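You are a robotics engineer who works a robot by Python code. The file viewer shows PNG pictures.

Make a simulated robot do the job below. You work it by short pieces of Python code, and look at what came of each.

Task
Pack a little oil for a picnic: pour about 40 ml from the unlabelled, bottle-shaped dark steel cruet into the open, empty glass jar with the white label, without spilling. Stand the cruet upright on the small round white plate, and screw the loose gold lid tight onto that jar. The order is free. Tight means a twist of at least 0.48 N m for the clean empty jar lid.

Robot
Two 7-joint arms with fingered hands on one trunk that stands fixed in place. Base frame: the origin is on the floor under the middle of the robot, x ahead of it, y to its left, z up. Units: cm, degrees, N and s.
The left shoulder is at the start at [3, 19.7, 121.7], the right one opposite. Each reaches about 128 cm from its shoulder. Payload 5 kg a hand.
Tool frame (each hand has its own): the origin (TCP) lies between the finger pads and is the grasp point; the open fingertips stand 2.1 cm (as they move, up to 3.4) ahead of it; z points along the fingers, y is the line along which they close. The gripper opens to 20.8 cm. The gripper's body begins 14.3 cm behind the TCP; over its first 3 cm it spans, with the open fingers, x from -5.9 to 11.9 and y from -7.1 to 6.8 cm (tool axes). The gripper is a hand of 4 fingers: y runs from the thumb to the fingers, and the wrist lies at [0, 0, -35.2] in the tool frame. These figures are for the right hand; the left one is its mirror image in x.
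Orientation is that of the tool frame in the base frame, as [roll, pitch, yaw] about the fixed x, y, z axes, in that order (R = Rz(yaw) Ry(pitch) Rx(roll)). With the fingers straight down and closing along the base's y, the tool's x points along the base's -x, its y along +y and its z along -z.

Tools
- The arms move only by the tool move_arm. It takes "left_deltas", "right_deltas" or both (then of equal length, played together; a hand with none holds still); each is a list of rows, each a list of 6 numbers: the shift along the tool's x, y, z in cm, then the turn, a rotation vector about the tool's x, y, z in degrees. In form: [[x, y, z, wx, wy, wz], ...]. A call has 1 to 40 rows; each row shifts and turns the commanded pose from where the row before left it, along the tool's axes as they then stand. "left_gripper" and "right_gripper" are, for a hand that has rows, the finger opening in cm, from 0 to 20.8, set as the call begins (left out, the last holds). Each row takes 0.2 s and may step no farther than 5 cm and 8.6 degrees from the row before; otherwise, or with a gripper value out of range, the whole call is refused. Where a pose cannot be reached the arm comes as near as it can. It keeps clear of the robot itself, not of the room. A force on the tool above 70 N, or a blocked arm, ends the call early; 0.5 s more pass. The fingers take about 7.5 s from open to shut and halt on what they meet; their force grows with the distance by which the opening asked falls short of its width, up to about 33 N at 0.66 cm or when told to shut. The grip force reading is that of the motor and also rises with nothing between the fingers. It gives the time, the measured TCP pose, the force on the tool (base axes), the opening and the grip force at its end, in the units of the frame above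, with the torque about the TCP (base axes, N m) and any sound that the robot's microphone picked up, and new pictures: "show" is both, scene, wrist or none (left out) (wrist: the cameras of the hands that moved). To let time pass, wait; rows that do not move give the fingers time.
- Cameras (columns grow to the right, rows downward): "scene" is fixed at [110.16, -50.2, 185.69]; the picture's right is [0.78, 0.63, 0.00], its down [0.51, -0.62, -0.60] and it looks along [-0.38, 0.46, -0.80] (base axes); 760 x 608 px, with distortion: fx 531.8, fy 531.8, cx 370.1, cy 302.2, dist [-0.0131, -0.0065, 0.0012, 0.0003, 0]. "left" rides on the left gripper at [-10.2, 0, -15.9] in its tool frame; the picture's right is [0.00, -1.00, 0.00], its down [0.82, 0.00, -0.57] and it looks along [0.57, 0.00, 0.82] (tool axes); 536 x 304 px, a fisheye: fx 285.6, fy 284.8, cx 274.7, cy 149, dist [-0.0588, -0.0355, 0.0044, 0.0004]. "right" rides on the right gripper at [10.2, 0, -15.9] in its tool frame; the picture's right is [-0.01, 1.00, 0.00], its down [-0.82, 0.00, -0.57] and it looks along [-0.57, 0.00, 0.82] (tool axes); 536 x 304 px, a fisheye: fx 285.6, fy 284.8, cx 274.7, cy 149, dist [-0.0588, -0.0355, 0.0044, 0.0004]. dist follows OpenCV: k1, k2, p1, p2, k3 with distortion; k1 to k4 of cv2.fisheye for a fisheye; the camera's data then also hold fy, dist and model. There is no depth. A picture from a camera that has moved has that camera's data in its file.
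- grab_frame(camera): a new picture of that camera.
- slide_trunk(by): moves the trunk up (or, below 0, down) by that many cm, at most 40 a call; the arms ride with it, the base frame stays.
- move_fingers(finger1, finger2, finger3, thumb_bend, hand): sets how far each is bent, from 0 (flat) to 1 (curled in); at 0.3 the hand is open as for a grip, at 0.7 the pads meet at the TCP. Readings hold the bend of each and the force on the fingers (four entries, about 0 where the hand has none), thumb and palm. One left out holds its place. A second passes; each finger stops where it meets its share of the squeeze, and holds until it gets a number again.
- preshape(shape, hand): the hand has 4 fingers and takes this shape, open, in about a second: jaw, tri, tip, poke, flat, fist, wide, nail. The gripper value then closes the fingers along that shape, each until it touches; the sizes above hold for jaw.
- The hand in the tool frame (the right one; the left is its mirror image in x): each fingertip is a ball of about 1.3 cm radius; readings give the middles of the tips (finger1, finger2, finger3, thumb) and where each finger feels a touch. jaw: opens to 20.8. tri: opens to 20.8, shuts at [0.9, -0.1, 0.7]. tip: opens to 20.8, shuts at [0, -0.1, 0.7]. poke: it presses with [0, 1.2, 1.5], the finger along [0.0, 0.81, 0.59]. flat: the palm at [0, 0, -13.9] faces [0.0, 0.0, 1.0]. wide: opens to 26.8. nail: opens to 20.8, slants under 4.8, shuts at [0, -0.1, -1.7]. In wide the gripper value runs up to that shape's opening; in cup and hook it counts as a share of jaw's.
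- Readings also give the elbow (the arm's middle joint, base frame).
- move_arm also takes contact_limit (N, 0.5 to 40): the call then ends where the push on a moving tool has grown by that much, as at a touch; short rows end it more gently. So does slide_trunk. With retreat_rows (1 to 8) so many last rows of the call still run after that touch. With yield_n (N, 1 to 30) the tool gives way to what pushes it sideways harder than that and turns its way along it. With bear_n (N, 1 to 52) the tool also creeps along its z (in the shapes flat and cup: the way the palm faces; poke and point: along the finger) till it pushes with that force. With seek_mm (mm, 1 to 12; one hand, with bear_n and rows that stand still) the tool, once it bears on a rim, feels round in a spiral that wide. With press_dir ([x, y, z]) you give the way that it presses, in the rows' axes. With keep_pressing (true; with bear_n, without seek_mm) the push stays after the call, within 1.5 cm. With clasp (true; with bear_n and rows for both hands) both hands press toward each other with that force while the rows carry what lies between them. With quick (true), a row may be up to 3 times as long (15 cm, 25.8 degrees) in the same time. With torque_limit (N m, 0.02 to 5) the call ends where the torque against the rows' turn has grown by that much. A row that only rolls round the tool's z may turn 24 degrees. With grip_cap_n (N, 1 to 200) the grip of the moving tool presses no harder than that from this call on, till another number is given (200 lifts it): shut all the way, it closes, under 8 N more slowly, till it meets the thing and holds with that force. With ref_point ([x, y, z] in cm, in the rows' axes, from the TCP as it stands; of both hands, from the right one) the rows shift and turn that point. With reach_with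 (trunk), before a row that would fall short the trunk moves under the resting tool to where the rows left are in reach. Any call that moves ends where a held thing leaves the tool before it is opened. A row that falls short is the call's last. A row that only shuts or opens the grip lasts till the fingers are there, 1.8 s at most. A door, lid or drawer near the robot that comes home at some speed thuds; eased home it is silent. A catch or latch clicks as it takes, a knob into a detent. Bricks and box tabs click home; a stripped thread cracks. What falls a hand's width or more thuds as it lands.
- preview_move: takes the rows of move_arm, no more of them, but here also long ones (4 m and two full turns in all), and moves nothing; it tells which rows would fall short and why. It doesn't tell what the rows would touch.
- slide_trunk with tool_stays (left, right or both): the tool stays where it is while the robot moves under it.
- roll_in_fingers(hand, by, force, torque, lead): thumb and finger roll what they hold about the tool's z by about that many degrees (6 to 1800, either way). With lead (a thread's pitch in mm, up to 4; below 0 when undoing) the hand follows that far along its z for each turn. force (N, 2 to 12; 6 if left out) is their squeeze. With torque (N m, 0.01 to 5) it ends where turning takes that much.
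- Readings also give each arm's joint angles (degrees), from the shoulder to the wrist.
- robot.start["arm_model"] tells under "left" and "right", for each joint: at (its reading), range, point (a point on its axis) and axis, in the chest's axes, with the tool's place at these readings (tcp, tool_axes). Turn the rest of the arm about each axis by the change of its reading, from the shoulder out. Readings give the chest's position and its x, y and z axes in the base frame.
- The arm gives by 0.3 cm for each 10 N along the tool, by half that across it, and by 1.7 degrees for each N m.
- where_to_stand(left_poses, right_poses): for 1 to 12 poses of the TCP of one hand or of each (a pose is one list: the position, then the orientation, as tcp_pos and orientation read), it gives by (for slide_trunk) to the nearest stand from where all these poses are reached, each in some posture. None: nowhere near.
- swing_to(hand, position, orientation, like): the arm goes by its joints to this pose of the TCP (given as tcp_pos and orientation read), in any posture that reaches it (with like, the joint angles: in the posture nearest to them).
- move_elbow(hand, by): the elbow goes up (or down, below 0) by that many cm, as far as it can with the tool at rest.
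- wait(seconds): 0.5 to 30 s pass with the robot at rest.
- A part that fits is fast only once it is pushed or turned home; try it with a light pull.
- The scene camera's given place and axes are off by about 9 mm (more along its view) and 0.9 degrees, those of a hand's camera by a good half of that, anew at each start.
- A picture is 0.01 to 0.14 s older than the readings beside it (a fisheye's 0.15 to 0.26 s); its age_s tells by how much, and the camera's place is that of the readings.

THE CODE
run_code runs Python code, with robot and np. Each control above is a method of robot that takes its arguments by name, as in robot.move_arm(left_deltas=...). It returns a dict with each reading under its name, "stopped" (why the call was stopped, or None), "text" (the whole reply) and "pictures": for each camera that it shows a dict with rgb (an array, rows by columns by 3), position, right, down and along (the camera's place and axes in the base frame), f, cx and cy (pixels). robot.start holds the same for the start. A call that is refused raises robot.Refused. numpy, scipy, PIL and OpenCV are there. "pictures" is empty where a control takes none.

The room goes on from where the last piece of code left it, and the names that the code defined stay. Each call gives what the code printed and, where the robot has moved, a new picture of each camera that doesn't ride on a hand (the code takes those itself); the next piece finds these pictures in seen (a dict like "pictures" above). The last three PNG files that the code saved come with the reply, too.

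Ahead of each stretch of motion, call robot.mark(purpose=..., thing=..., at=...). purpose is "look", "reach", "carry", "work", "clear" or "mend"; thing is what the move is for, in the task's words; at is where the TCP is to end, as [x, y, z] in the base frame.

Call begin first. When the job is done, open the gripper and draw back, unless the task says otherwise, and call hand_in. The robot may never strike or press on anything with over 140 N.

Request:
begin()

```text
The code runs in /workdir/runs/start0.
clock: 0.0
left_tcp_pos: [60.26, 25.07, 134.12]
left_orientation: [180.0, -0.1, -180.0]
left_ft_force: [0.1, -0.1, 0.1]
left_ft_torque: [0.0, 0.02, -0.03]
left_finger_gap: 20.78
left_grasp_force: 0.1
left_shape: jaw
left_bend: [0.3, 0.3, 0.3, 0.3]
left_finger forces: [0.0, 0.1, 0.0, 0.0, 0.0, 0.0]
left_fingertips: [[-3.68, 11.67, 0.88], [0.06, 11.71, 0.83], [3.75, 11.64, 0.81], [-0.07, -11.95, 0.62]]
left_joint angles: [-10.4, 11.2, 1.0, 83.3, -19.9, 89.5, 102.3]
left_elbow: [16.32, 33.12, 165.71]
right_tcp_pos: [55.34, -34.65, 126.88]
right_orientation: [180.0, -0.2, 180.0]
right_ft_force: [0.6, -0.3, 0.1]
right_ft_torque: [-0.01, 0.0, -0.01]
right_finger_gap: 20.81
right_grasp_force: 0.0
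right_shape: jaw
right_bend: [0.3, 0.3, 0.3, 0.3]
right_finger forces: [0.0, 0.0, 0.0, 0.0, 0.0, 0.1]
right_fingertips: [[3.72, 11.63, 0.96], [0.0, 11.6, 0.88], [-3.73, 11.63, 0.87], [0.05, -11.92, 0.51]]
right_joint angles: [23.2, 4.4, 24.9, 96.6, -22.2, 80.6, -84.5]
right_elbow: [10.8, -37.49, 165.95]
trunk travel left (down, up): [-6.9, 42.1]
chest position: [0.42, -0.08, 121.46]
chest axes: [[1.0, -0.0002, -0.003], [0.0002, 1.0, 0.0002], [0.003, -0.0002, 1.0]]
at 0 s; pictures: scene
```

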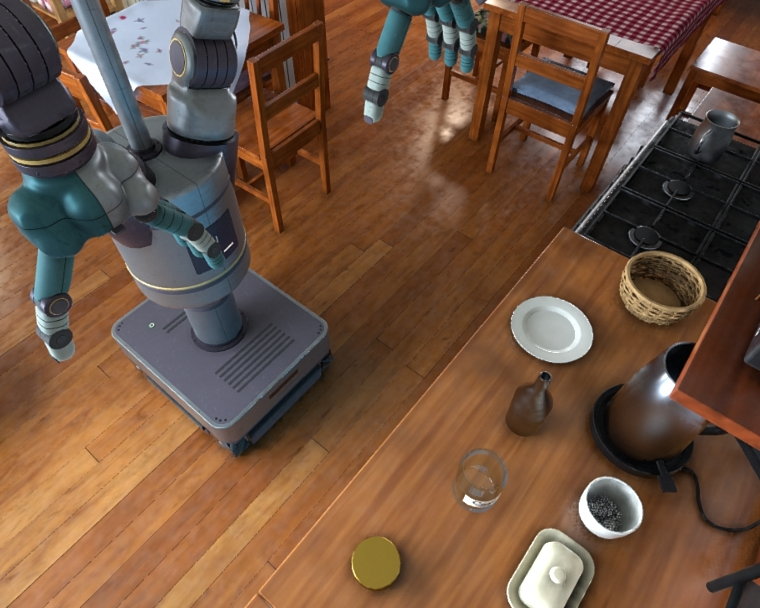

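```python
from PIL import Image
import cv2, json
print(robot.start.keys())
print(robot.start['arm_model'])
P={}
for c in ['scene','left','right']:
    r=robot.grab_frame(camera=c)
    p=r['pictures'][c]; P[c]=p
    print({k:v for k,v in p.items() if k!='rgb'})
Image.fromarray(P['scene']['rgb'][230:608,300:760]).resize((1380,1134),Image.BICUBIC).save('s.png')
Image.fromarray(P['left']['rgb']).resize((1072,608),Image.BICUBIC).save('l.png')
Image.fromarray(P['right']['rgb']).resize((1072,608),Image.BICUBIC).save('r.png')
print([m for m in dir(robot) if not m.startswith('_')])
```

```text
dict_keys(['stopped', 'text', 'clock', 'left_tcp_pos', 'left_orientation', 'left_ft_force', 'left_ft_torque', 'left_finger_gap', 'left_grasp_force', 'left_shape', 'left_bend', 'left_finger forces', 'left_fingertips', 'left_joint angles', 'left_elbow', 'right_tcp_pos', 'right_orientation', 'right_ft_force', 'right_ft_torque', 'right_finger_gap', 'right_grasp_force', 'right_shape', 'right_bend', 'right_finger forces', 'right_fingertips', 'right_joint angles', 'right_elbow', 'trunk travel left (down, up)', 'chest position', 'chest axes', 'pictures', 'arm_model'])
{'left': {'at': [-10.45, 11.22, 1.04, 83.34, -19.86, 89.51, 102.31], 'range': [[-129.0, 129.0], [-84.0, 118.0], [-147.0, 147.0], [2.0, 147.0], [-164.0, 164.0], [-115.0, 115.0], [-172.0, 172.0]], 'point': [[2.69, 13.61, -16.54], [2.64, 19.72, 0.18], [5.34, 24.07, 13.58], [15.8, 33.15, 44.37], [29.93, 31.56, 48.38], [59.27, 25.14, 48.27], [59.3, 25.14, 41.27]], 'axis': [[-0.0028, 0.3431, 0.9393], [0.1823, 0.9237, -0.3369], [-0.1886, -0.3034, -0.934], [0.1998, 0.9193, -0.339], [-0.9769, 0.2136, 0.0036], [0.2136, 0.9769, 0.0007], [-0.005, 0.0004, 1.0]], 'slides': [False, False, False, False, False, False, False], 'tcp': [59.44, 25.13, 13.05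], 'tool_axes': [[-1.0, 0.0005, -0.005], [0.0005, 1.0, -0.0003], [0.005, -0.0004, -1.0]]}, 'right': {'at': [23.24, 4.41, 24.88, 96.59, -22.2, 80.6, -84.53], 'range': [[-129.0, 129.0], [-84.0, 118.0], [-147.0, 147.0], [2.0, 147.0], [-164.0, 164.0], [-115.0, 115.0], [-172.0, 172.0]], 'point': [[2.69, -13.56, -16.54], [2.64, -19.66, 0.18], [3.61, -24.97, 13.48], [10.18, -37.14, 44.28], [24.85, -37.38, 45.98], [54.37, -34.56, 41.23], [54.4, -34.56, 34.23]], 'axis': [[0.0028, 0.3427, -0.9395], [0.3937, 0.8632, 0.316], [0.0679, -0.3702, 0.9265], [-0.0286, 0.9275, 0.3727], [0.9829, 0.0939, -0.1584], [-0.0952, 0.9955, -0.0005], [0.005, 0.0, -1.0]], 'slides': [False, False, False, False, False, False, False], 'tcp': [54.55, -34.56, 6.01], 'tool_axes': [[-1.0, 0.0002, -0.005], [0.0002, 1.0, 0.0], [0.005, 0.0, -1.0]]}}
{'position': array([110.16, -50.2 , 185.69]), 'right': array([0.7772, 0.6292, 0.    ]), 'down': array([ 0.505 , -0.6238, -0.5965]), 'along': array([-0.3753,  0.4636, -0.8026]), 'f': 531.8, 'cx': 370.1, 'cy': 302.2, 'fy': 531.8, 'dist': array([-0.0131, -0.0065,  0.0012,  0.0003,  0.    ]), 'model': 'radial', 'age_s': 0.124}
{'position': array([ 70.37,  25.11, 149.91]), 'right': array([ 4.e-03, -1.e+00,  2.e-04]), 'down': array([-0.82  , -0.0032,  0.5722]), 'along': array([-0.5722, -0.0025, -0.8201]), 'f': 285.6, 'cx': 274.7, 'cy': 149.0, 'fy': 284.8, 'dist': array([-0.0588, -0.0355,  0.0044,  0.0004]), 'model': 'fisheye', 'age_s': 0.217}
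{'position': array([ 45.27, -34.48, 142.82]), 'right': array([ 5.6e-03,  1.0e+00, -1.0e-04]), 'down': array([ 0.8203, -0.0045,  0.5719]), 'along': array([ 0.5719, -0.0032, -0.8203]), 'f': 285.6, 'cx': 274.7, 'cy': 149.0, 'fy': 284.8, 'dist': array([-0.0588, -0.0355,  0.0044,  0.0004]), 'model': 'fisheye', 'age_s': 0.186}
['Refused', 'start']
at 0 s; pictures: s.png, l.png, r.png
```

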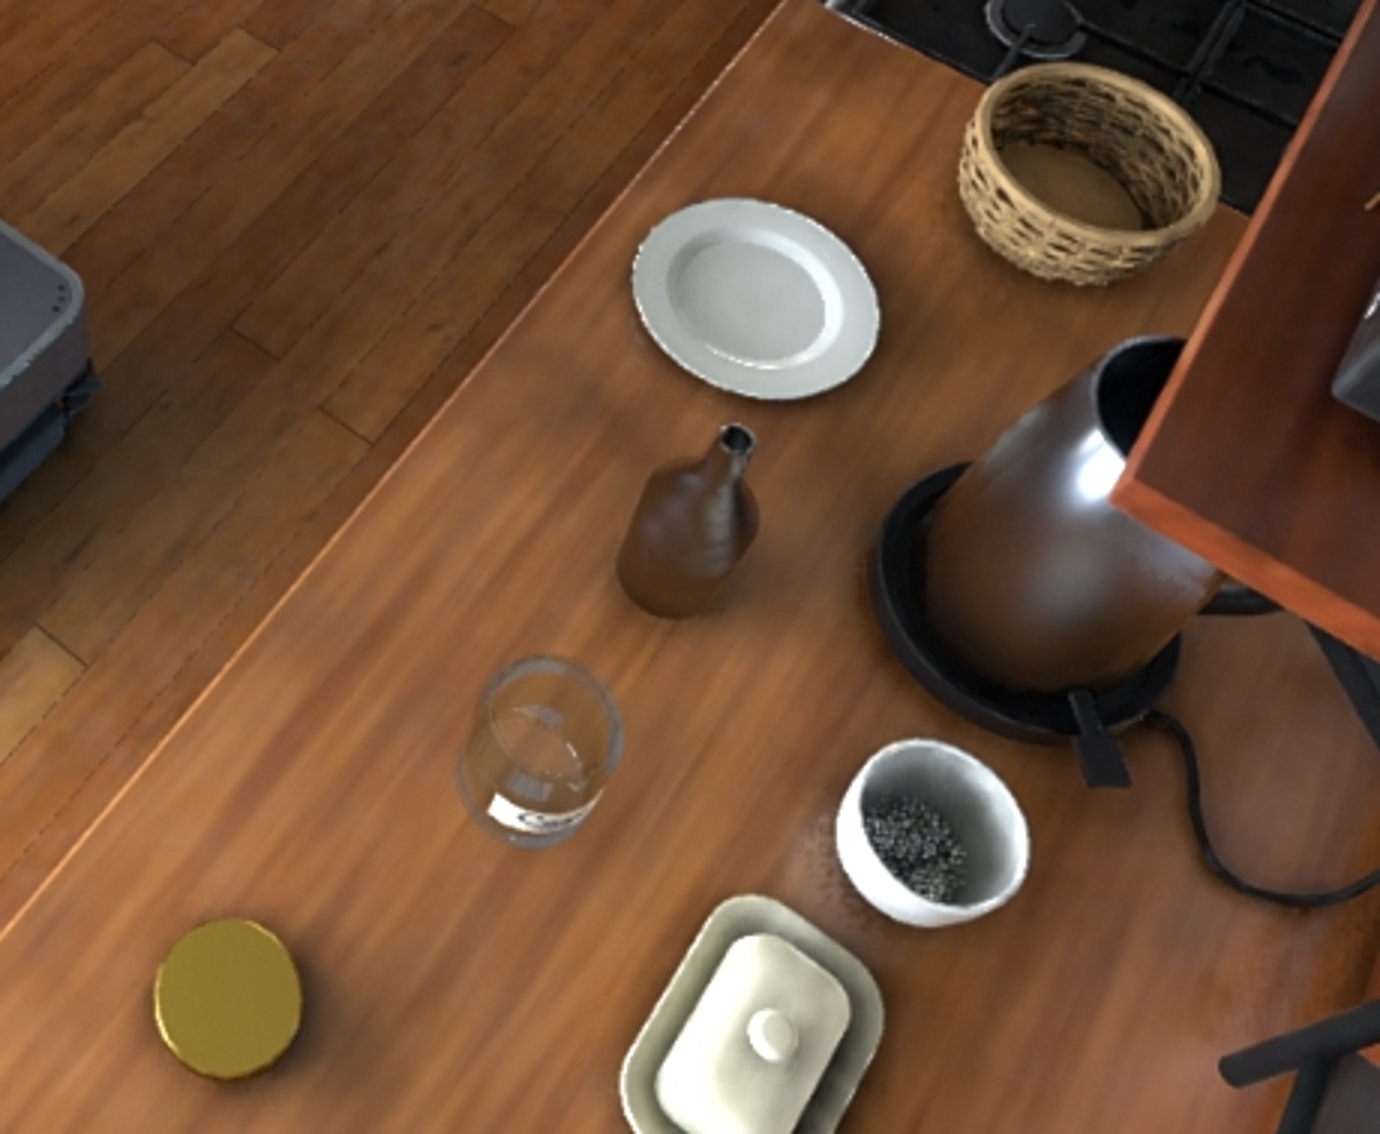

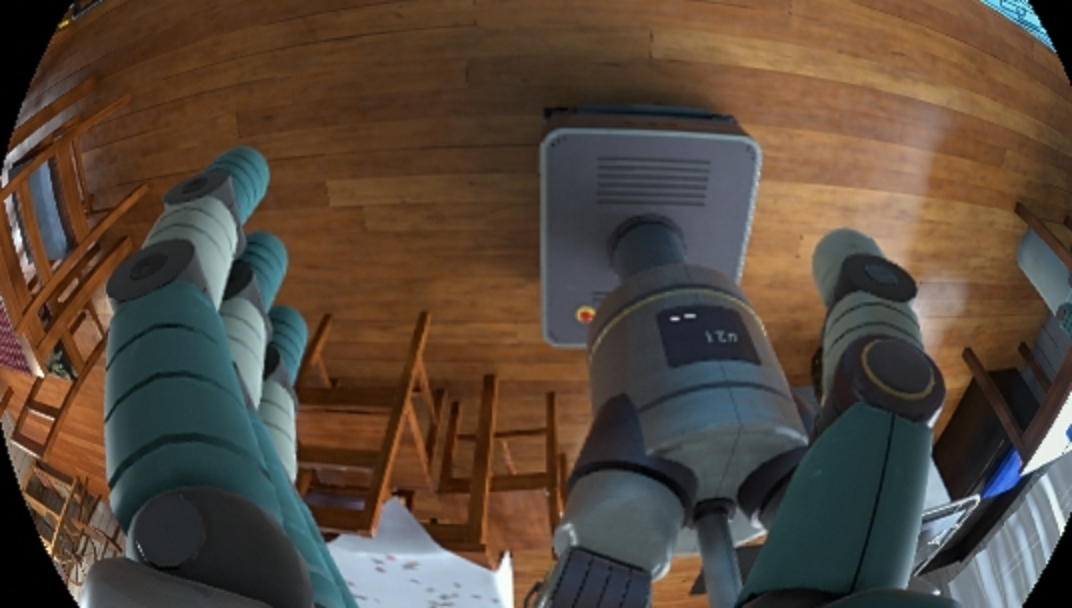

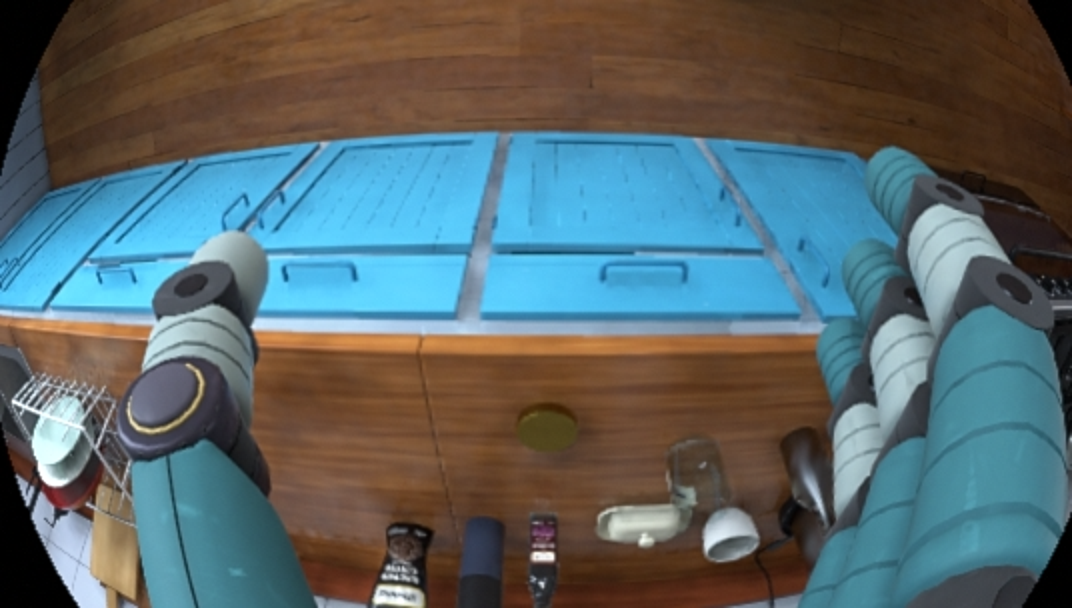

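```python
from scipy.spatial.transform import Rotation as Rot
from scipy.optimize import least_squares
np.set_printoptions(precision=2,suppress=True)
def K(p): return np.array([[p['f'],0,p['cx']],[0,p['fy'],p['cy']],[0,0,1.]])
def CR(p): return np.array([p['right'],p['down'],p['along']]).T
def ray(p,u,v):
    pt=np.array([[[u,v]]],float)
    if p['model']=='fisheye': q=cv2.fisheye.undistortPoints(pt,K(p),np.array(p['dist'],float))
    else: q=cv2.undistortPoints(pt,K(p),np.array(p['dist'],float))
    d=CR(p)@np.array([q[0,0,0],q[0,0,1],1]); return d/np.linalg.norm(d)
def proj(p,X):
    X=np.atleast_2d(np.array(X,float)); c=(X-p['position'])@np.linalg.inv(CR(p)).T
    if p['model']=='fisheye':
        r=np.hypot(c[:,0],c[:,1]); th=np.arctan2(r,c[:,2]); k=p['dist']
        td=th*(1+k[0]*th**2+k[1]*th**4+k[2]*th**6+k[3]*th**8)
        return np.c_[p['cx']+p['f']*td*c[:,0]/r,p['cy']+p['fy']*td*c[:,1]/r]
    q,_=cv2.projectPoints(c,np.zeros(3),np.zeros(3),K(p),np.array(p['dist'],float)); return q[:,0]
def onz(p,u,v,z):
    d=ray(p,u,v); return p['position']+d*(z-p['position'][2])/d[2]
def tri(obs):
    A=np.zeros((3,3));b=np.zeros(3);L=[]
    for p,u,v in obs:
        d=ray(p,u,v);M=np.eye(3)-np.outer(d,d);A+=M;b+=M@p['position'];L.append((M,p['position']))
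    X=np.linalg.solve(A,b); return X,[round(float(np.linalg.norm(M@(X-o))),2) for M,o in L]
def avgframe(c,n=6):
    ps=[robot.grab_frame(camera=c)['pictures'][c] for i in range(n)]
    p=dict(ps[-1]); p['rgb']=np.mean([q['rgb'].astype(float) for q in ps],0).round().astype(np.uint8); return p
def crop(p,x0,y0,x1,y1,s,fn,curves=(),grid=10,gain=1.0):
    im=np.clip(p['rgb'][y0:y1,x0:x1].astype(float)*gain,0,255).astype(np.uint8)
    im=cv2.resize(im,None,fx=s,fy=s,interpolation=cv2.INTER_CUBIC).copy()
    if grid:
      for x in range((x0//grid+1)*grid,x1,grid):
        X=int((x-x0+.5)*s); cv2.line(im,(X,0),(X,8),(255,255,0),1); cv2.putText(im,str(x),(X-12,20),0,.4,(255,255,0))
      for y in range((y0//grid+1)*grid,y1,grid):
        Y=int((y-y0+.5)*s); cv2.line(im,(0,Y),(8,Y),(255,255,0),1); cv2.putText(im,str(y),(10,Y+4),0,.4,(255,255,0))
    for cvv in curves:
        q=proj(p,cvv)
        for a in q:
            if np.all(np.abs(a)<5000): cv2.circle(im,(int((a[0]-x0+.5)*s),int((a[1]-y0+.5)*s)),1,(0,255,0),-1)
    Image.fromarray(im).save(fn)
def circ(c,r,n=48):
    t=np.linspace(0,2*np.pi,n,endpoint=False); return np.array(c)+r*np.c_[np.cos(t),np.sin(t),0*t]
S0=avgframe('scene'); R0=avgframe('right')
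crop(S0,430,355,580,525,7,'a.png',gain=1.3)
crop(R0,240,190,430,300,7,'b.png',gain=1.8)
crop(S0,335,520,420,600,8,'c.png')
print(tri([(S0,376,562),(R0,273.5,214.5)]))
```

```text
(array([100.15, -35.68,  93.43]), [0.59, 0.59])
at 0 s; pictures: a.png, b.png, c.png
```

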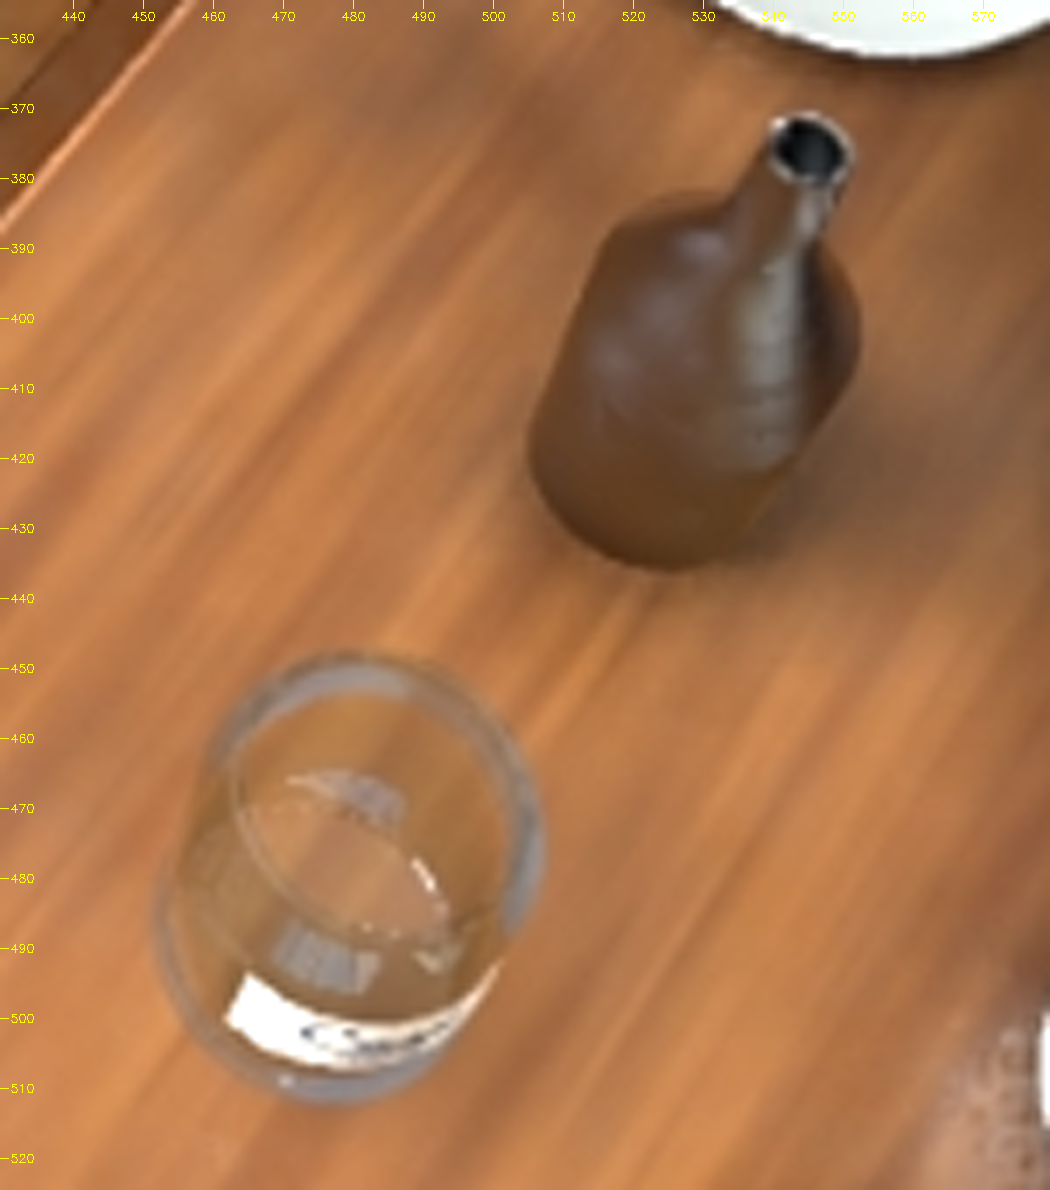

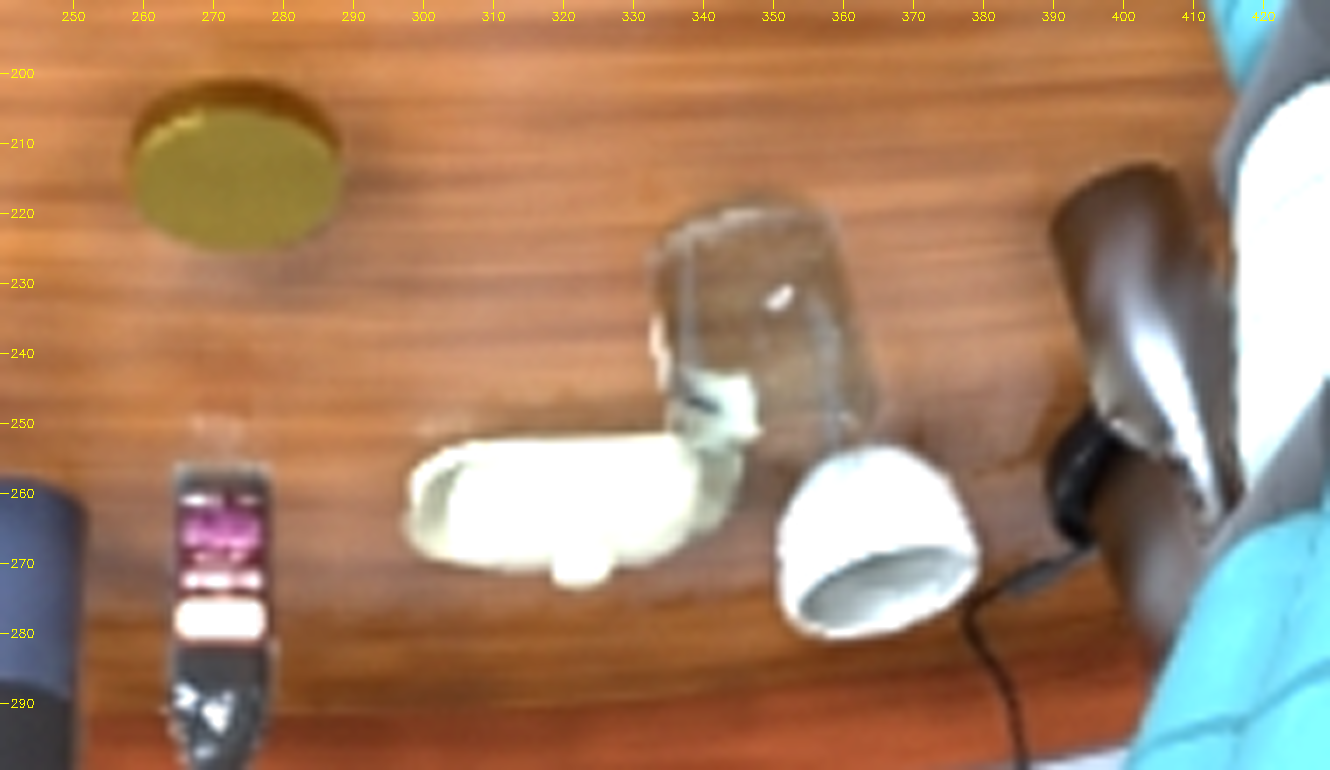

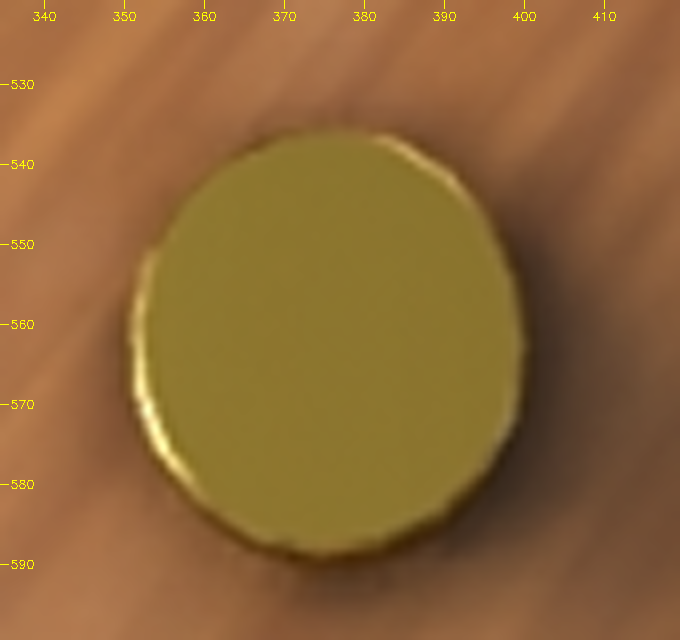

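```python
st=robot.start
def pose(r,h): return np.array(r[h+'_tcp_pos'],float),Rot.from_euler('xyz',r[h+'_orientation'],degrees=True).as_matrix()
for n,(u,v,z) in dict(lid=(375.7,562,93.4),jarbase=(476,488,92),jartop=(484,469,101),cbase=(524,418,92),ctop=(545.2,376,108),plate=(552,329,93.5),
   edge1=(259,594,92),edge2=(563,228,92),bowl=(611,507,98),butter=(551,583,95),kettle=(641,430,93),basket=(663,282,99)).items(): print(n,onz(S0,u,v,z))
print('ctop',tri([(S0,545.2,376),(R0,414,262)]))
print('knob',tri([(S0,557,574.5),(R0,322.5,271)]))
print('bowl',tri([(S0,611,506),(R0,365,273.5)]))
print('edge',onz(R0,211,176,92),onz(R0,400,176,92), tri([(S0,259,594),(R0,210.5,176)]))
tips=[]
for h in ['left','right']:
    p,R=pose(st,h); tips.append(p+np.array(st[h+'_fingertips'])@R.T); print(h,tips[-1],proj(S0,tips[-1]))
crop(S0,340,0,500,140,6,'a.png',curves=tips)
crop(S0,20,190,260,380,5,'b.png',curves=tips)
Image.fromarray(S0['rgb']).resize((1520,1216),Image.BICUBIC).save('c.png')
```

```text
lid [100.04 -36.29  93.4 ]
jarbase [106.1  -15.83  92.  ]
jartop [105.87 -15.74 101.  ]
cbase [106.13   1.04  92.  ]
ctop [105.86   1.08 108.  ]
plate [100.89  21.51  93.5 ]
edge1 [ 88.59 -51.19  92.  ]
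edge2 [88.86 51.38 92.  ]
bowl [124.87  -7.01  98.  ]
butter [122.96 -22.    95.  ]
kettle [124.24  12.01  93.  ]
basket [114.07  42.72  99.  ]
ctop (array([105.77,   1.45, 108.39]), [0.54, 0.54])
knob (array([122.73, -20.68,  97.99]), [0.62, 0.62])
bowl (array([124.57,  -6.6 ,  99.28]), [0.81, 0.81])
edge [ 88.48 -49.9   92.  ] [89.29 -2.79 92.  ] (array([ 88.66, -50.66,  91.66]), [0.55, 0.55])
left [[ 63.94  36.74 133.23]
 [ 60.2   36.78 133.29]
 [ 56.51  36.71 133.32]
 [ 60.33  13.12 133.5 ]] [[469.77  56.76]
 [453.33  49.93]
 [437.2   43.76]
 [376.67 104.58]]
right [[ 51.62 -23.02 125.93]
 [ 55.34 -23.05 126.  ]
 [ 59.07 -23.02 126.  ]
 [ 55.29 -46.57 126.37]] [[187.57 232.37]
 [203.   243.22]
 [219.47 254.6 ]
 [ 64.65 343.34]]
at 0 s; pictures: a.png, b.png, c.png
```

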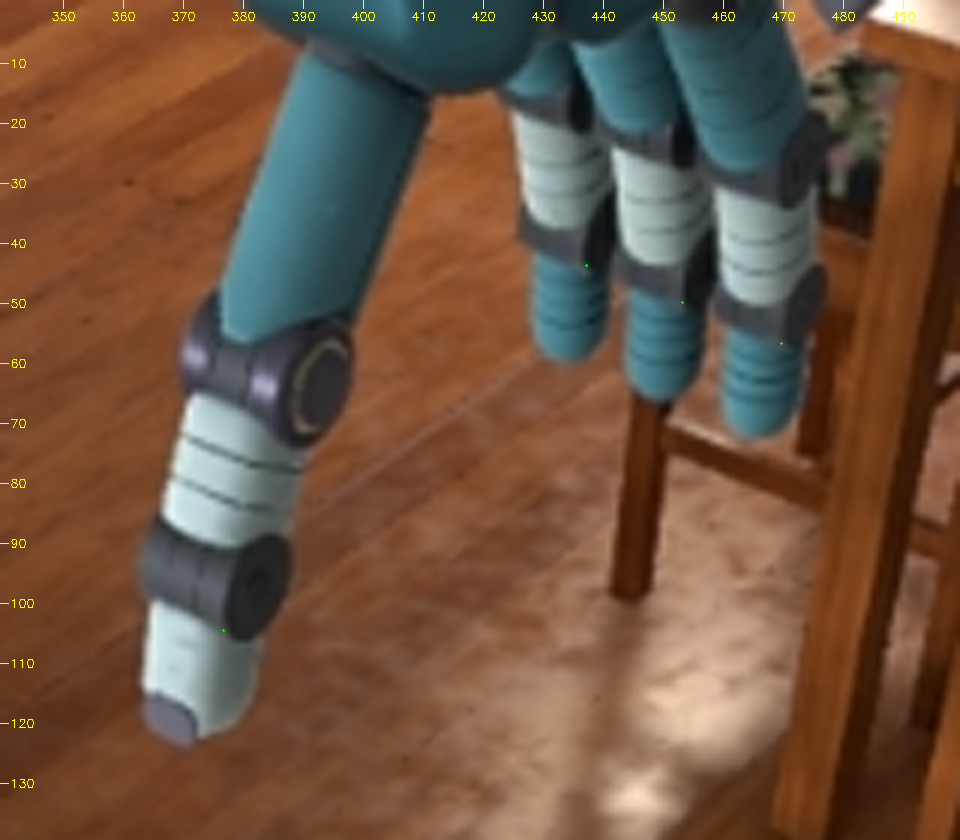

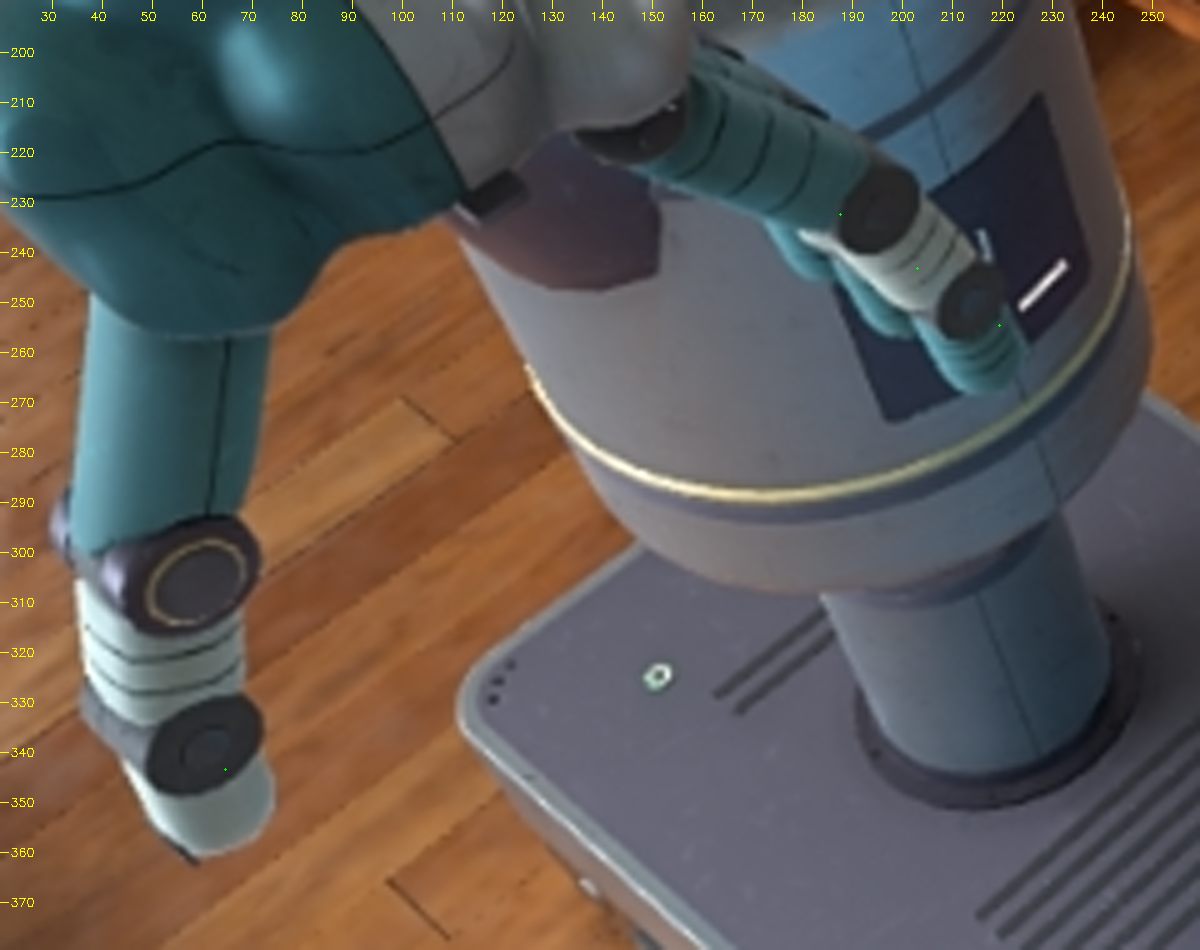

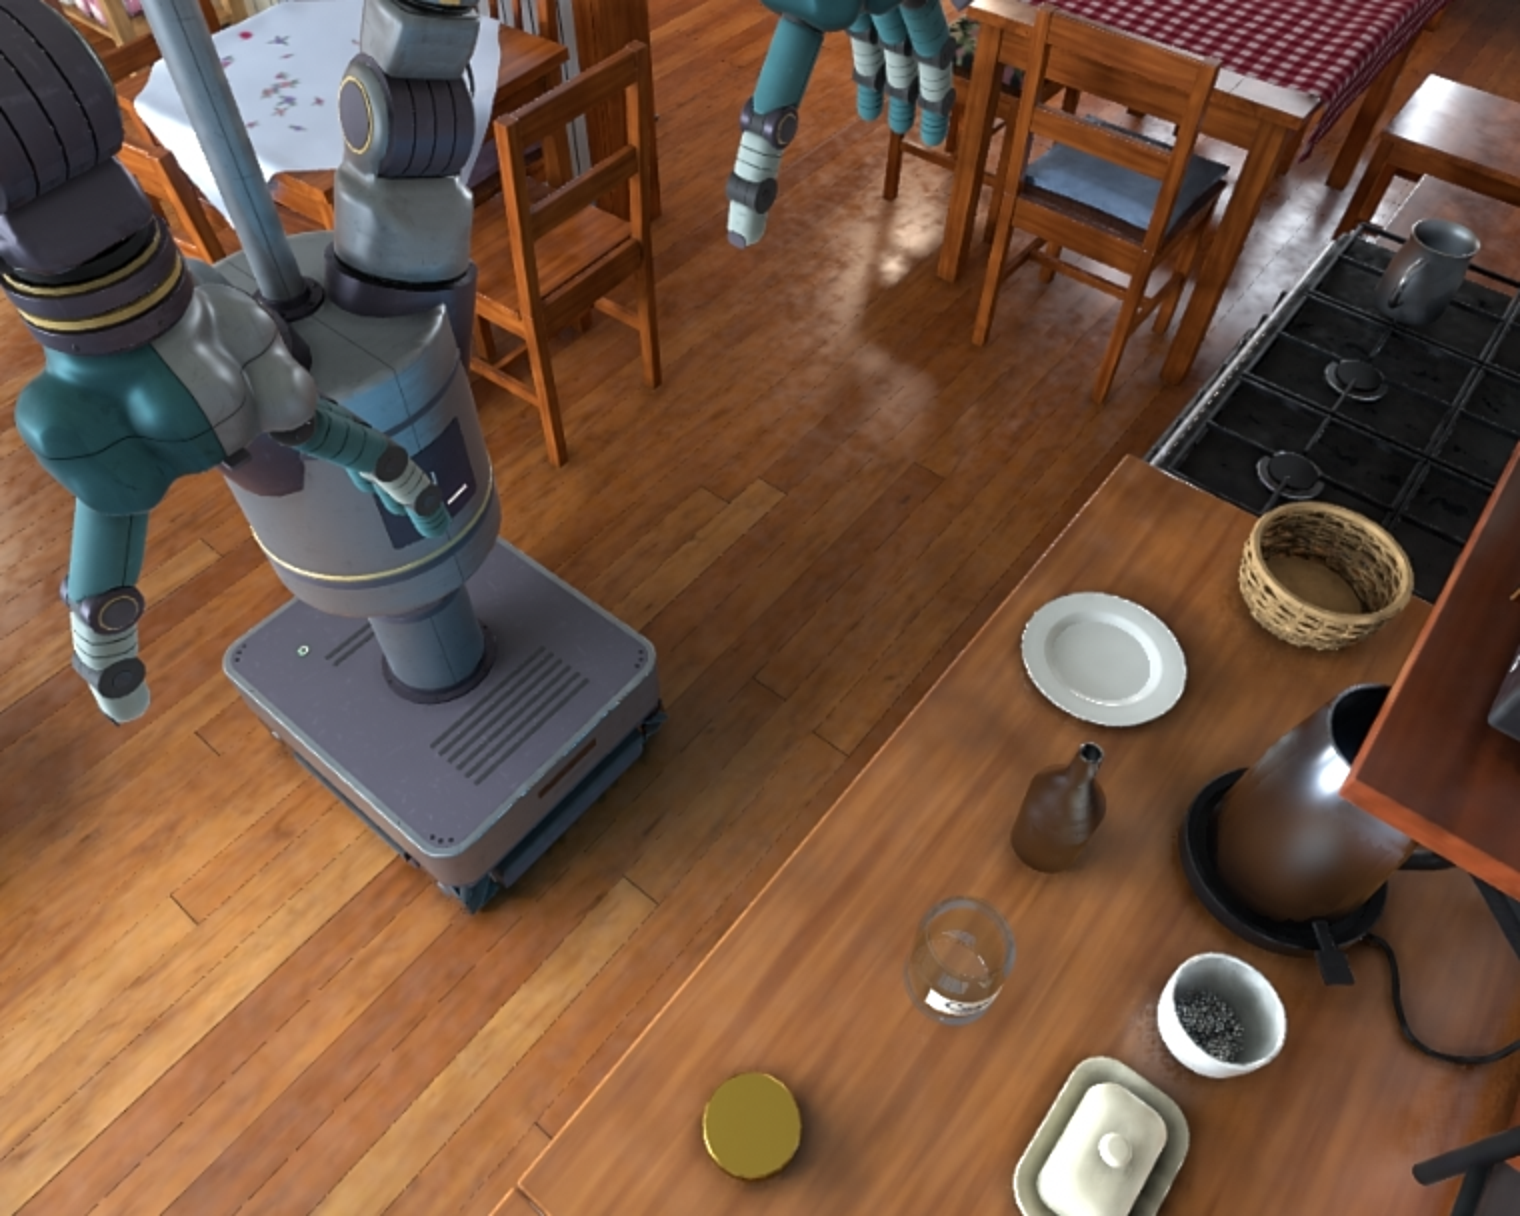

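```python
def adj(p,d):
    q=dict(p); C=CR(p); C2=C@Rot.from_rotvec(np.radians(d[3:6])).as_matrix()
    q['position']=np.array(p['position'])+C@d[:3]; q['right'],q['down'],q['along']=C2.T; return q
tipX=np.vstack(tips); tipuv=np.array([(466.5,66),(449.8,60),(434,53.7),(372.5,113.5),(183,238),(198,249),(214.5,260),(61,349.5)])
pairs=[((375.7,562),(273.5,215)),((557,574.5),(322.5,271)),((611,506),(365,273.5)),((259,594),(210.5,176))]
def res(x):
    s=adj(S0,x[:6]); r=adj(R0,x[6:12]); X=x[12:].reshape(-1,3)
    o=[(proj(s,tipX)-tipuv).ravel()/1.2,x[:3]/np.array([.5,.5,.8]),x[3:6]/.55,x[6:9]/.3,x[9:12]/.3]
    for (a,b),Y in zip(pairs,X): o+= [(proj(s,Y)[0]-a)/.8,(proj(r,Y)[0]-b)/.8]
    return np.concatenate(o)
x0=np.r_[np.zeros(12),np.concatenate([tri([(S0,*a),(R0,*b)])[0] for a,b in pairs])]
so=least_squares(res,x0); dS=so.x[:6]; dR=so.x[6:12]; print(dS,dR,so.x[12:].reshape(-1,3),so.fun[:16])
Sc=adj(S0,dS); Rc=adj(R0,dR)
print('ctop',tri([(Sc,545.2,376),(Rc,414,262)]))
for n,(u,v,z) in dict(lid=(375.7,562,93.4),jarbase=(476,488,92),jartop=(484,469,101),cbase=(524,418,92),ctop=(545.2,376,108),plate=(552,329,93.5),kettle=(641,430,93)).items(): print(n,onz(Sc,u,v,z))
for z in (135,140,145,150): print('shelf corner',onz(Sc,670,396,z))
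# hand geometry from the right wrist camera
p,R=pose(st,'right')
def on_toolx(cam,u,v,xx):
    o=R.T@(cam['position']-p); d=R.T@ray(cam,u,v); return o+d*(xx-o[0])/d[0]
for n,(u,v,xx) in dict(f1_dip=(480,97,5.1),f1_pip=(508,144,5.2),th_ip=(95,142,1.6),th_mp=(81,198,1.8)).items(): print(n,on_toolx(Rc,u,v,xx))
for n,(u,v,xx) in dict(f3_dip=(213.5,250,-5.1),f3_pip=(195,232,-5.2),f3_mcp=(146,213,-5.3),th_ip=(61,339,-1.6),th_mp=(59,305,-1.8),th_base=(56,250,0)).items(): print(n,on_toolx(Sc,u,v,xx))
print(robot.grab_frame(camera='scene').keys())
def RL(az,el):
    # left hand side grasp: fingers point along azimuth az, el degrees below level, camera on top
    z=np.array([np.cos(np.radians(az))*np.cos(np.radians(el)),np.sin(np.radians(az))*np.cos(np.radians(el)),-np.sin(np.radians(el))])
    y=np.array([-np.sin(np.radians(az)),np.cos(np.radians(az)),0]); return np.c_[np.cross(y,z),y,z]
def eul(R): return [float(a) for a in Rot.from_matrix(R).as_euler('xyz',degrees=True)]
def rows_of(p0,R0_,poses):
    out=[]
    for p1,R1 in poses:
        out.append([float(a) for a in np.r_[R0_.T@(np.array(p1)-p0),Rot.from_matrix(R0_.T@R1).as_rotvec(degrees=True)]]); p0,R0_=np.array(p1,float),R1
    return out
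pl,Rl=pose(st,'left')
print(robot.preview_move(left_deltas=rows_of(pl,Rl,[((88,6,106),RL(-8,18)),((105.5,3,97.5),RL(-8,15))]))['text'])
```

```text
[ 0.3  -0.31 -0.45  0.54  0.34 -0.38] [ 0.09  0.02  0.05  0.01  0.08 -0.01] [[100.27 -34.88  93.65]
 [123.08 -19.72  98.  ]
 [125.01  -5.6   99.28]
 [ 88.72 -49.86  91.74]] [-0.65  0.27 -0.24 -0.5  -0.33 -0.48  0.43 -0.38  0.66  0.4   0.88  0.36
  0.71  0.75 -1.08 -0.76]
ctop (array([106.07,   2.48, 108.55]), [0.17, 0.17])
lid [100.25 -34.84  93.4 ]
jarbase [106.31 -14.09  92.  ]
jartop [106.06 -14.08 101.  ]
cbase [106.3    3.08  92.  ]
ctop [106.     3.05 108.  ]
plate [100.93  24.01  93.5 ]
kettle [124.65  14.32  93.  ]
shelf corner [119.16  -8.89 135.  ]
shelf corner [118.31 -12.91 140.  ]
shelf corner [117.45 -16.92 145.  ]
shelf corner [116.6  -20.94 150.  ]
f1_dip [ 5.1  12.79 -3.33]
f1_pip [ 5.2  10.64 -8.61]
th_ip [  1.6  -11.54  -2.9 ]
th_mp [ 1.8  -9.33 -8.23]
f3_dip [-5.1  11.17 -2.88]
f3_pip [-5.2   9.34 -8.04]
f3_mcp [ -5.3    4.16 -15.36]
th_ip [ -1.6  -11.2   -2.57]
th_mp [-1.8  -9.01 -7.71]
th_base [  0.    -5.49 -13.33]
dict_keys(['stopped', 'text', 'taken', 'pictures'])
every row is in reach
left fingertips at the last pose, as now bent (base frame): [[108.8, 14.3, 101.0], [107.8, 14.5, 97.5], [106.9, 14.6, 93.9], [104.3, -9.0, 97.5]]
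at 0 s; pictures: scene
```

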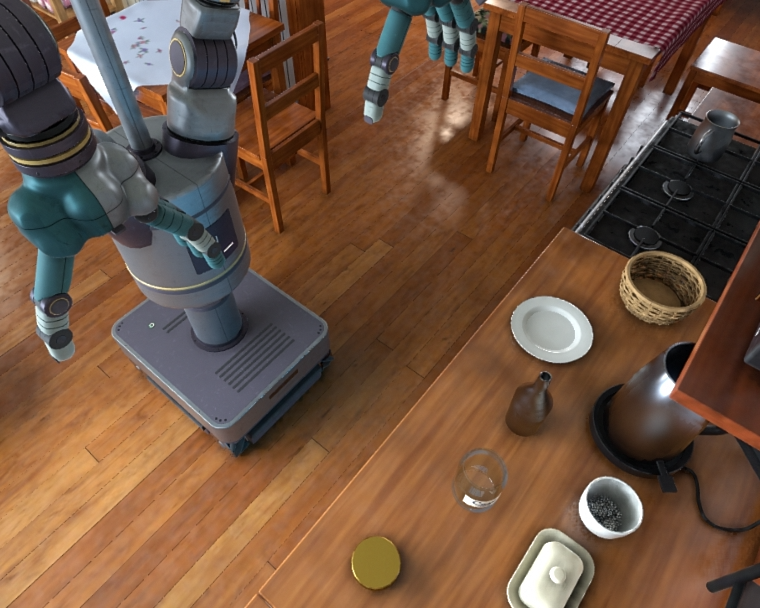

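```python
from scipy.interpolate import CubicSpline, PchipInterpolator
from scipy.spatial.transform import Slerp, RotationSpline
def rv(ax,deg): ax=np.array(ax,float); return Rot.from_rotvec(ax/np.linalg.norm(ax)*np.radians(deg)).as_matrix()
def RR(az,tau): return RL(az,90-tau)   # right hand: camera on the near side
def path(p0,R0_,wps,v=3.5,w=6.5,nmin=4,ease=0.25):
    ps=[np.array(p0,float)]+[np.array(a,float) for a,b in wps]; Rs=[R0_]+[b for a,b in wps]
    t=[0]
    for i in range(len(ps)-1):
        t.append(t[-1]+max(np.linalg.norm(ps[i+1]-ps[i])/v,np.degrees(Rot.from_matrix(Rs[i].T@Rs[i+1]).magnitude())/w,1e-3))
    f=PchipInterpolator(t,np.array(ps)); s=Slerp(t,Rot.from_matrix(np.array(Rs)))
    n=max(nmin,int(np.ceil(t[-1]/(1-ease))))
    u=(np.arange(n)+.5)/n; vel=np.minimum(1,np.minimum(u,1-u)/ease) if ease else np.ones(n)
    tt=np.minimum(np.cumsum(vel)/vel.sum()*t[-1],t[-1])
    return [(f(a),s(a).as_matrix()) for a in tt]
def show(r,hs=('left','right')):
    print('t',r.get('clock'),'stopped',r['stopped'])
    for h in hs:
        print(h,{k[len(h)+1:]:v for k,v in r.items() if k.startswith(h+'_')})
    print({k:v for k,v in r.items() if not k.startswith(('left_','right_')) and k not in('text','pictures','clock','stopped','chest axes')})
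Rg=RL(-8,15)
seq=[((80,9,112),RL(-6,35)),((92,5,101.5),Rg),((105,3,97.5),Rg),((105,1,103),Rg),((105,-3,104),Rg@rv([0,0,1],60)),((104,-3,107),Rg@rv([0,0,1],110)),((104,0,106),Rg),((100,24,99),RL(-3,15)),((88,22,104),RL(-8,15)),((92,-8,101),RL(-30,12)),((105,-13.5,97.3),RL(-30,12)),((93,-17,97.3),RL(-40,12))]
print(robot.preview_move(left_deltas=rows_of(pl,Rl,seq))['text'])
pr,Rr=pose(st,'right')
seq=[((88,-34,104),RR(0,13)),((99.8,-34.8,95.3),RR(-9,13)),((97,-30,108),RR(20,13)),((94,-18,103),RR(65,13)),((94,-18,103),RR(0,13)),((94,-18,103),RR(70,0)),((94,-18,103),RR(-40,0)),((94,-18,103),RR(-150,0)),((94,-18,103),RR(-250,0))]
r=robot.preview_move(right_deltas=rows_of(pr,Rr,seq)); print(r['text'],r.keys())
def fk(h,q):
    m=st['arm_model'][h]; T=np.eye(4); pts=[]
    for a,pt,ax,qq in zip(m['at'],m['point'],m['axis'],q):
        pts.append((T@np.r_[pt,1])[:3]); R=rv(ax,qq-a); M=np.eye(4); M[:3,:3]=R; M[:3,3]=np.array(pt)-R@pt; T=T@M
    return np.array(pts),(T@np.r_[m['tcp'],1])[:3]
for e in (2,10,15,20,25,30,40):
    q=list(st['arm_model']['right']['at']); q[3]=e; pts,_=fk('right',q); print(e,np.linalg.norm(pts[5]-pts[1]))
```

```text
every row is in reach
left fingertips at the last pose, as now bent (base frame): [[101.6, -9.0, 100.9], [101.0, -8.5, 97.3], [100.5, -8.0, 93.7], [85.6, -26.6, 97.3]]
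every row is in reach
right fingertips at the last pose, as now bent (base frame): [[84.3, -25.4, 102.5], [83.0, -21.9, 102.5], [81.8, -18.4, 102.5], [105.1, -13.9, 102.9]] dict_keys(['stopped', 'text', 'every row is in reach', 'right fingertips at the last pose, as now bent (base frame)', 'pictures'])
2 92.13650041329475
10 92.40181501689023
15 92.33938403078594
20 92.10145693363484
25 91.68848878942836
30 91.10126950249575
40 89.40890219042734
at 0 s; pictures: scene
```

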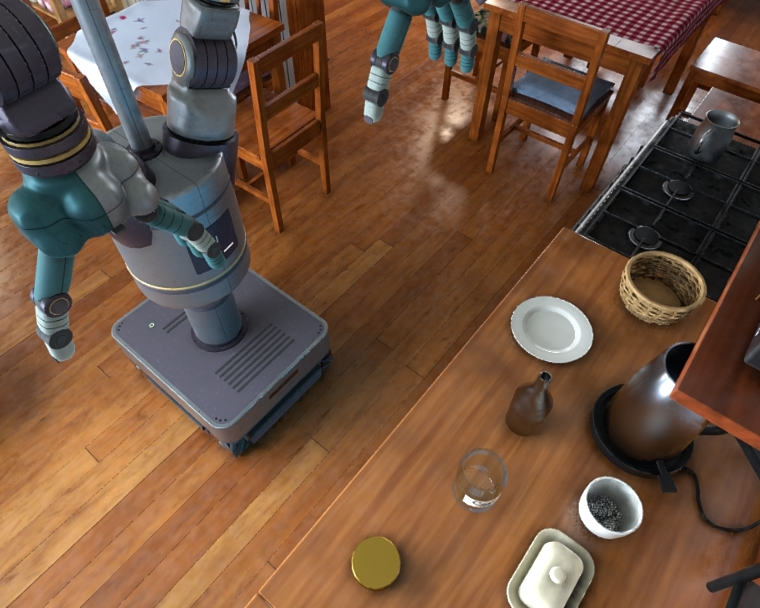

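```python
robot.mark(purpose='reach',thing='cruet',at=[105,3,97.5])
r=robot.slide_trunk(by=10,tool_stays='both'); show(r)
pl,Rl=pose(r,'left'); pr,Rr=pose(r,'right')
A=path(pl,Rl,[((79,10,111.5),RL(-6,35)),((92,5,101.5),Rg)],v=3.8,w=7)
B=path(pr,Rr,[((89,-34,105),RR(5,14))],nmin=len(A))
print(len(A),len(B))
la,rb=rows_of(pl,Rl,A),rows_of(pr,Rr,B)
pv=robot.preview_move(left_deltas=la,right_deltas=rb); print(pv['text'])
if 'every row is in reach' in pv['text']:
    r=robot.move_arm(left_deltas=la,right_deltas=rb,left_gripper=12,show='both'); show(r)
    r1=r; L1=avgframe('left'); R1=avgframe('right'); S1=avgframe('scene')
    crop(L1,0,0,536,304,3,'a.png',grid=20); crop(R1,0,0,536,304,3,'b.png',grid=20)
```

```text
t 0.9 stopped the arm was blocked (the scanner: something stands in the trunk's way); the commanded pose is now the measured one
left {'tcp_pos': [60.21, 25.06, 134.07], 'orientation': [179.9, -0.2, -180.0], 'ft_force': [-0.2, 0.8, -0.7], 'ft_torque': [-0.01, 0.0, -0.02], 'finger_gap': 20.78, 'grasp_force': 0.0, 'shape': 'jaw', 'bend': [0.3, 0.3, 0.3, 0.3], 'finger forces': [0.0, 0.1, 0.0, 0.0, 0.0, 0.1], 'fingertips': [[-3.68, 11.67, 0.88], [0.06, 11.71, 0.83], [3.75, 11.64, 0.81], [-0.07, -11.95, 0.62]], 'joint angles': [-10.4, 11.2, 1.0, 83.8, -19.9, 89.1, 102.3], 'elbow': [16.18, 33.11, 166.22]}
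right {'tcp_pos': [55.24, -34.72, 126.98], 'orientation': [180.0, -0.2, 180.0], 'ft_force': [0.2, -0.3, -0.7], 'ft_torque': [0.01, -0.03, 0.02], 'finger_gap': 20.81, 'grasp_force': 0.0, 'shape': 'jaw', 'bend': [0.3, 0.3, 0.3, 0.3], 'finger forces': [0.0, 0.1, 0.0, 0.0, 0.1, 0.0], 'fingertips': [[3.72, 11.63, 0.96], [0.0, 11.6, 0.88], [-3.73, 11.63, 0.87], [0.05, -11.92, 0.51]], 'joint angles': [23.1, 4.5, 24.6, 97.0, -22.2, 80.2, -84.5], 'elbow': [10.77, -37.22, 165.95]}
{'trunk travel left (down, up)': [-7.4, 41.6], 'chest position': [0.28, -0.02, 121.84], 'stops so far': 1}
18 18
every row is in reach
left fingertips at the last pose, as now bent (base frame): [[95.3, 16.3, 105.2], [94.4, 16.4, 101.6], [93.4, 16.6, 98.0], [90.9, -7.0, 101.7]]
right fingertips at the last pose, as now bent (base frame): [[84.7, -22.6, 103.5], [88.2, -22.3, 104.4], [91.8, -22.0, 105.3], [90.2, -45.7, 104.8]]
t 8.2 stopped None
left {'tcp_pos': [92.1, 5.18, 101.95], 'orientation': [-179.7, 75.0, 172.4], 'ft_force': [-0.1, -0.2, -0.6], 'ft_torque': [-0.01, -0.02, 0.01], 'finger_gap': 12.05, 'grasp_force': 0.0, 'shape': 'jaw', 'bend': [0.47, 0.47, 0.47, 0.47], 'finger forces': [0.1, 0.0, 0.0, 0.1, 0.0, 0.0], 'fingertips': [[-3.63, 7.23, 0.93], [0.02, 7.24, 0.91], [3.67, 7.22, 0.86], [0.01, -7.53, 0.57]], 'joint angles': [-39.9, 60.4, -42.3, 115.1, 0.8, -56.6, 106.8], 'elbow': [38.01, 2.79, 150.27]}
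right {'tcp_pos': [89.21, -33.97, 105.51], 'orientation': [179.8, 14.1, -175.0], 'ft_force': [-0.7, -0.1, 0.5], 'ft_torque': [-0.03, -0.02, 0.0], 'finger_gap': 20.81, 'grasp_force': 0.1, 'shape': 'jaw', 'bend': [0.3, 0.3, 0.3, 0.3], 'finger forces': [0.1, 0.0, 0.1, 0.0, 0.2, 0.0], 'fingertips': [[3.72, 11.63, 0.96], [0.0, 11.6, 0.88], [-3.73, 11.63, 0.87], [0.05, -11.92, 0.51]], 'joint angles': [17.5, 42.2, 20.7, 69.5, -36.8, 58.7, -85.0], 'elbow': [37.02, -39.33, 149.99]}
{"left joints allow a turn about the tool's z of": [360.0, -210.0], "right joints allow a turn about the tool's z of": [300.0, -100.0], 'trunk travel left (down, up)': [-7.4, 41.6], 'chest position': [0.63, -0.2, 121.97], 'stops so far': 1}
at 8 s; pictures: scene, a.png, b.png
```

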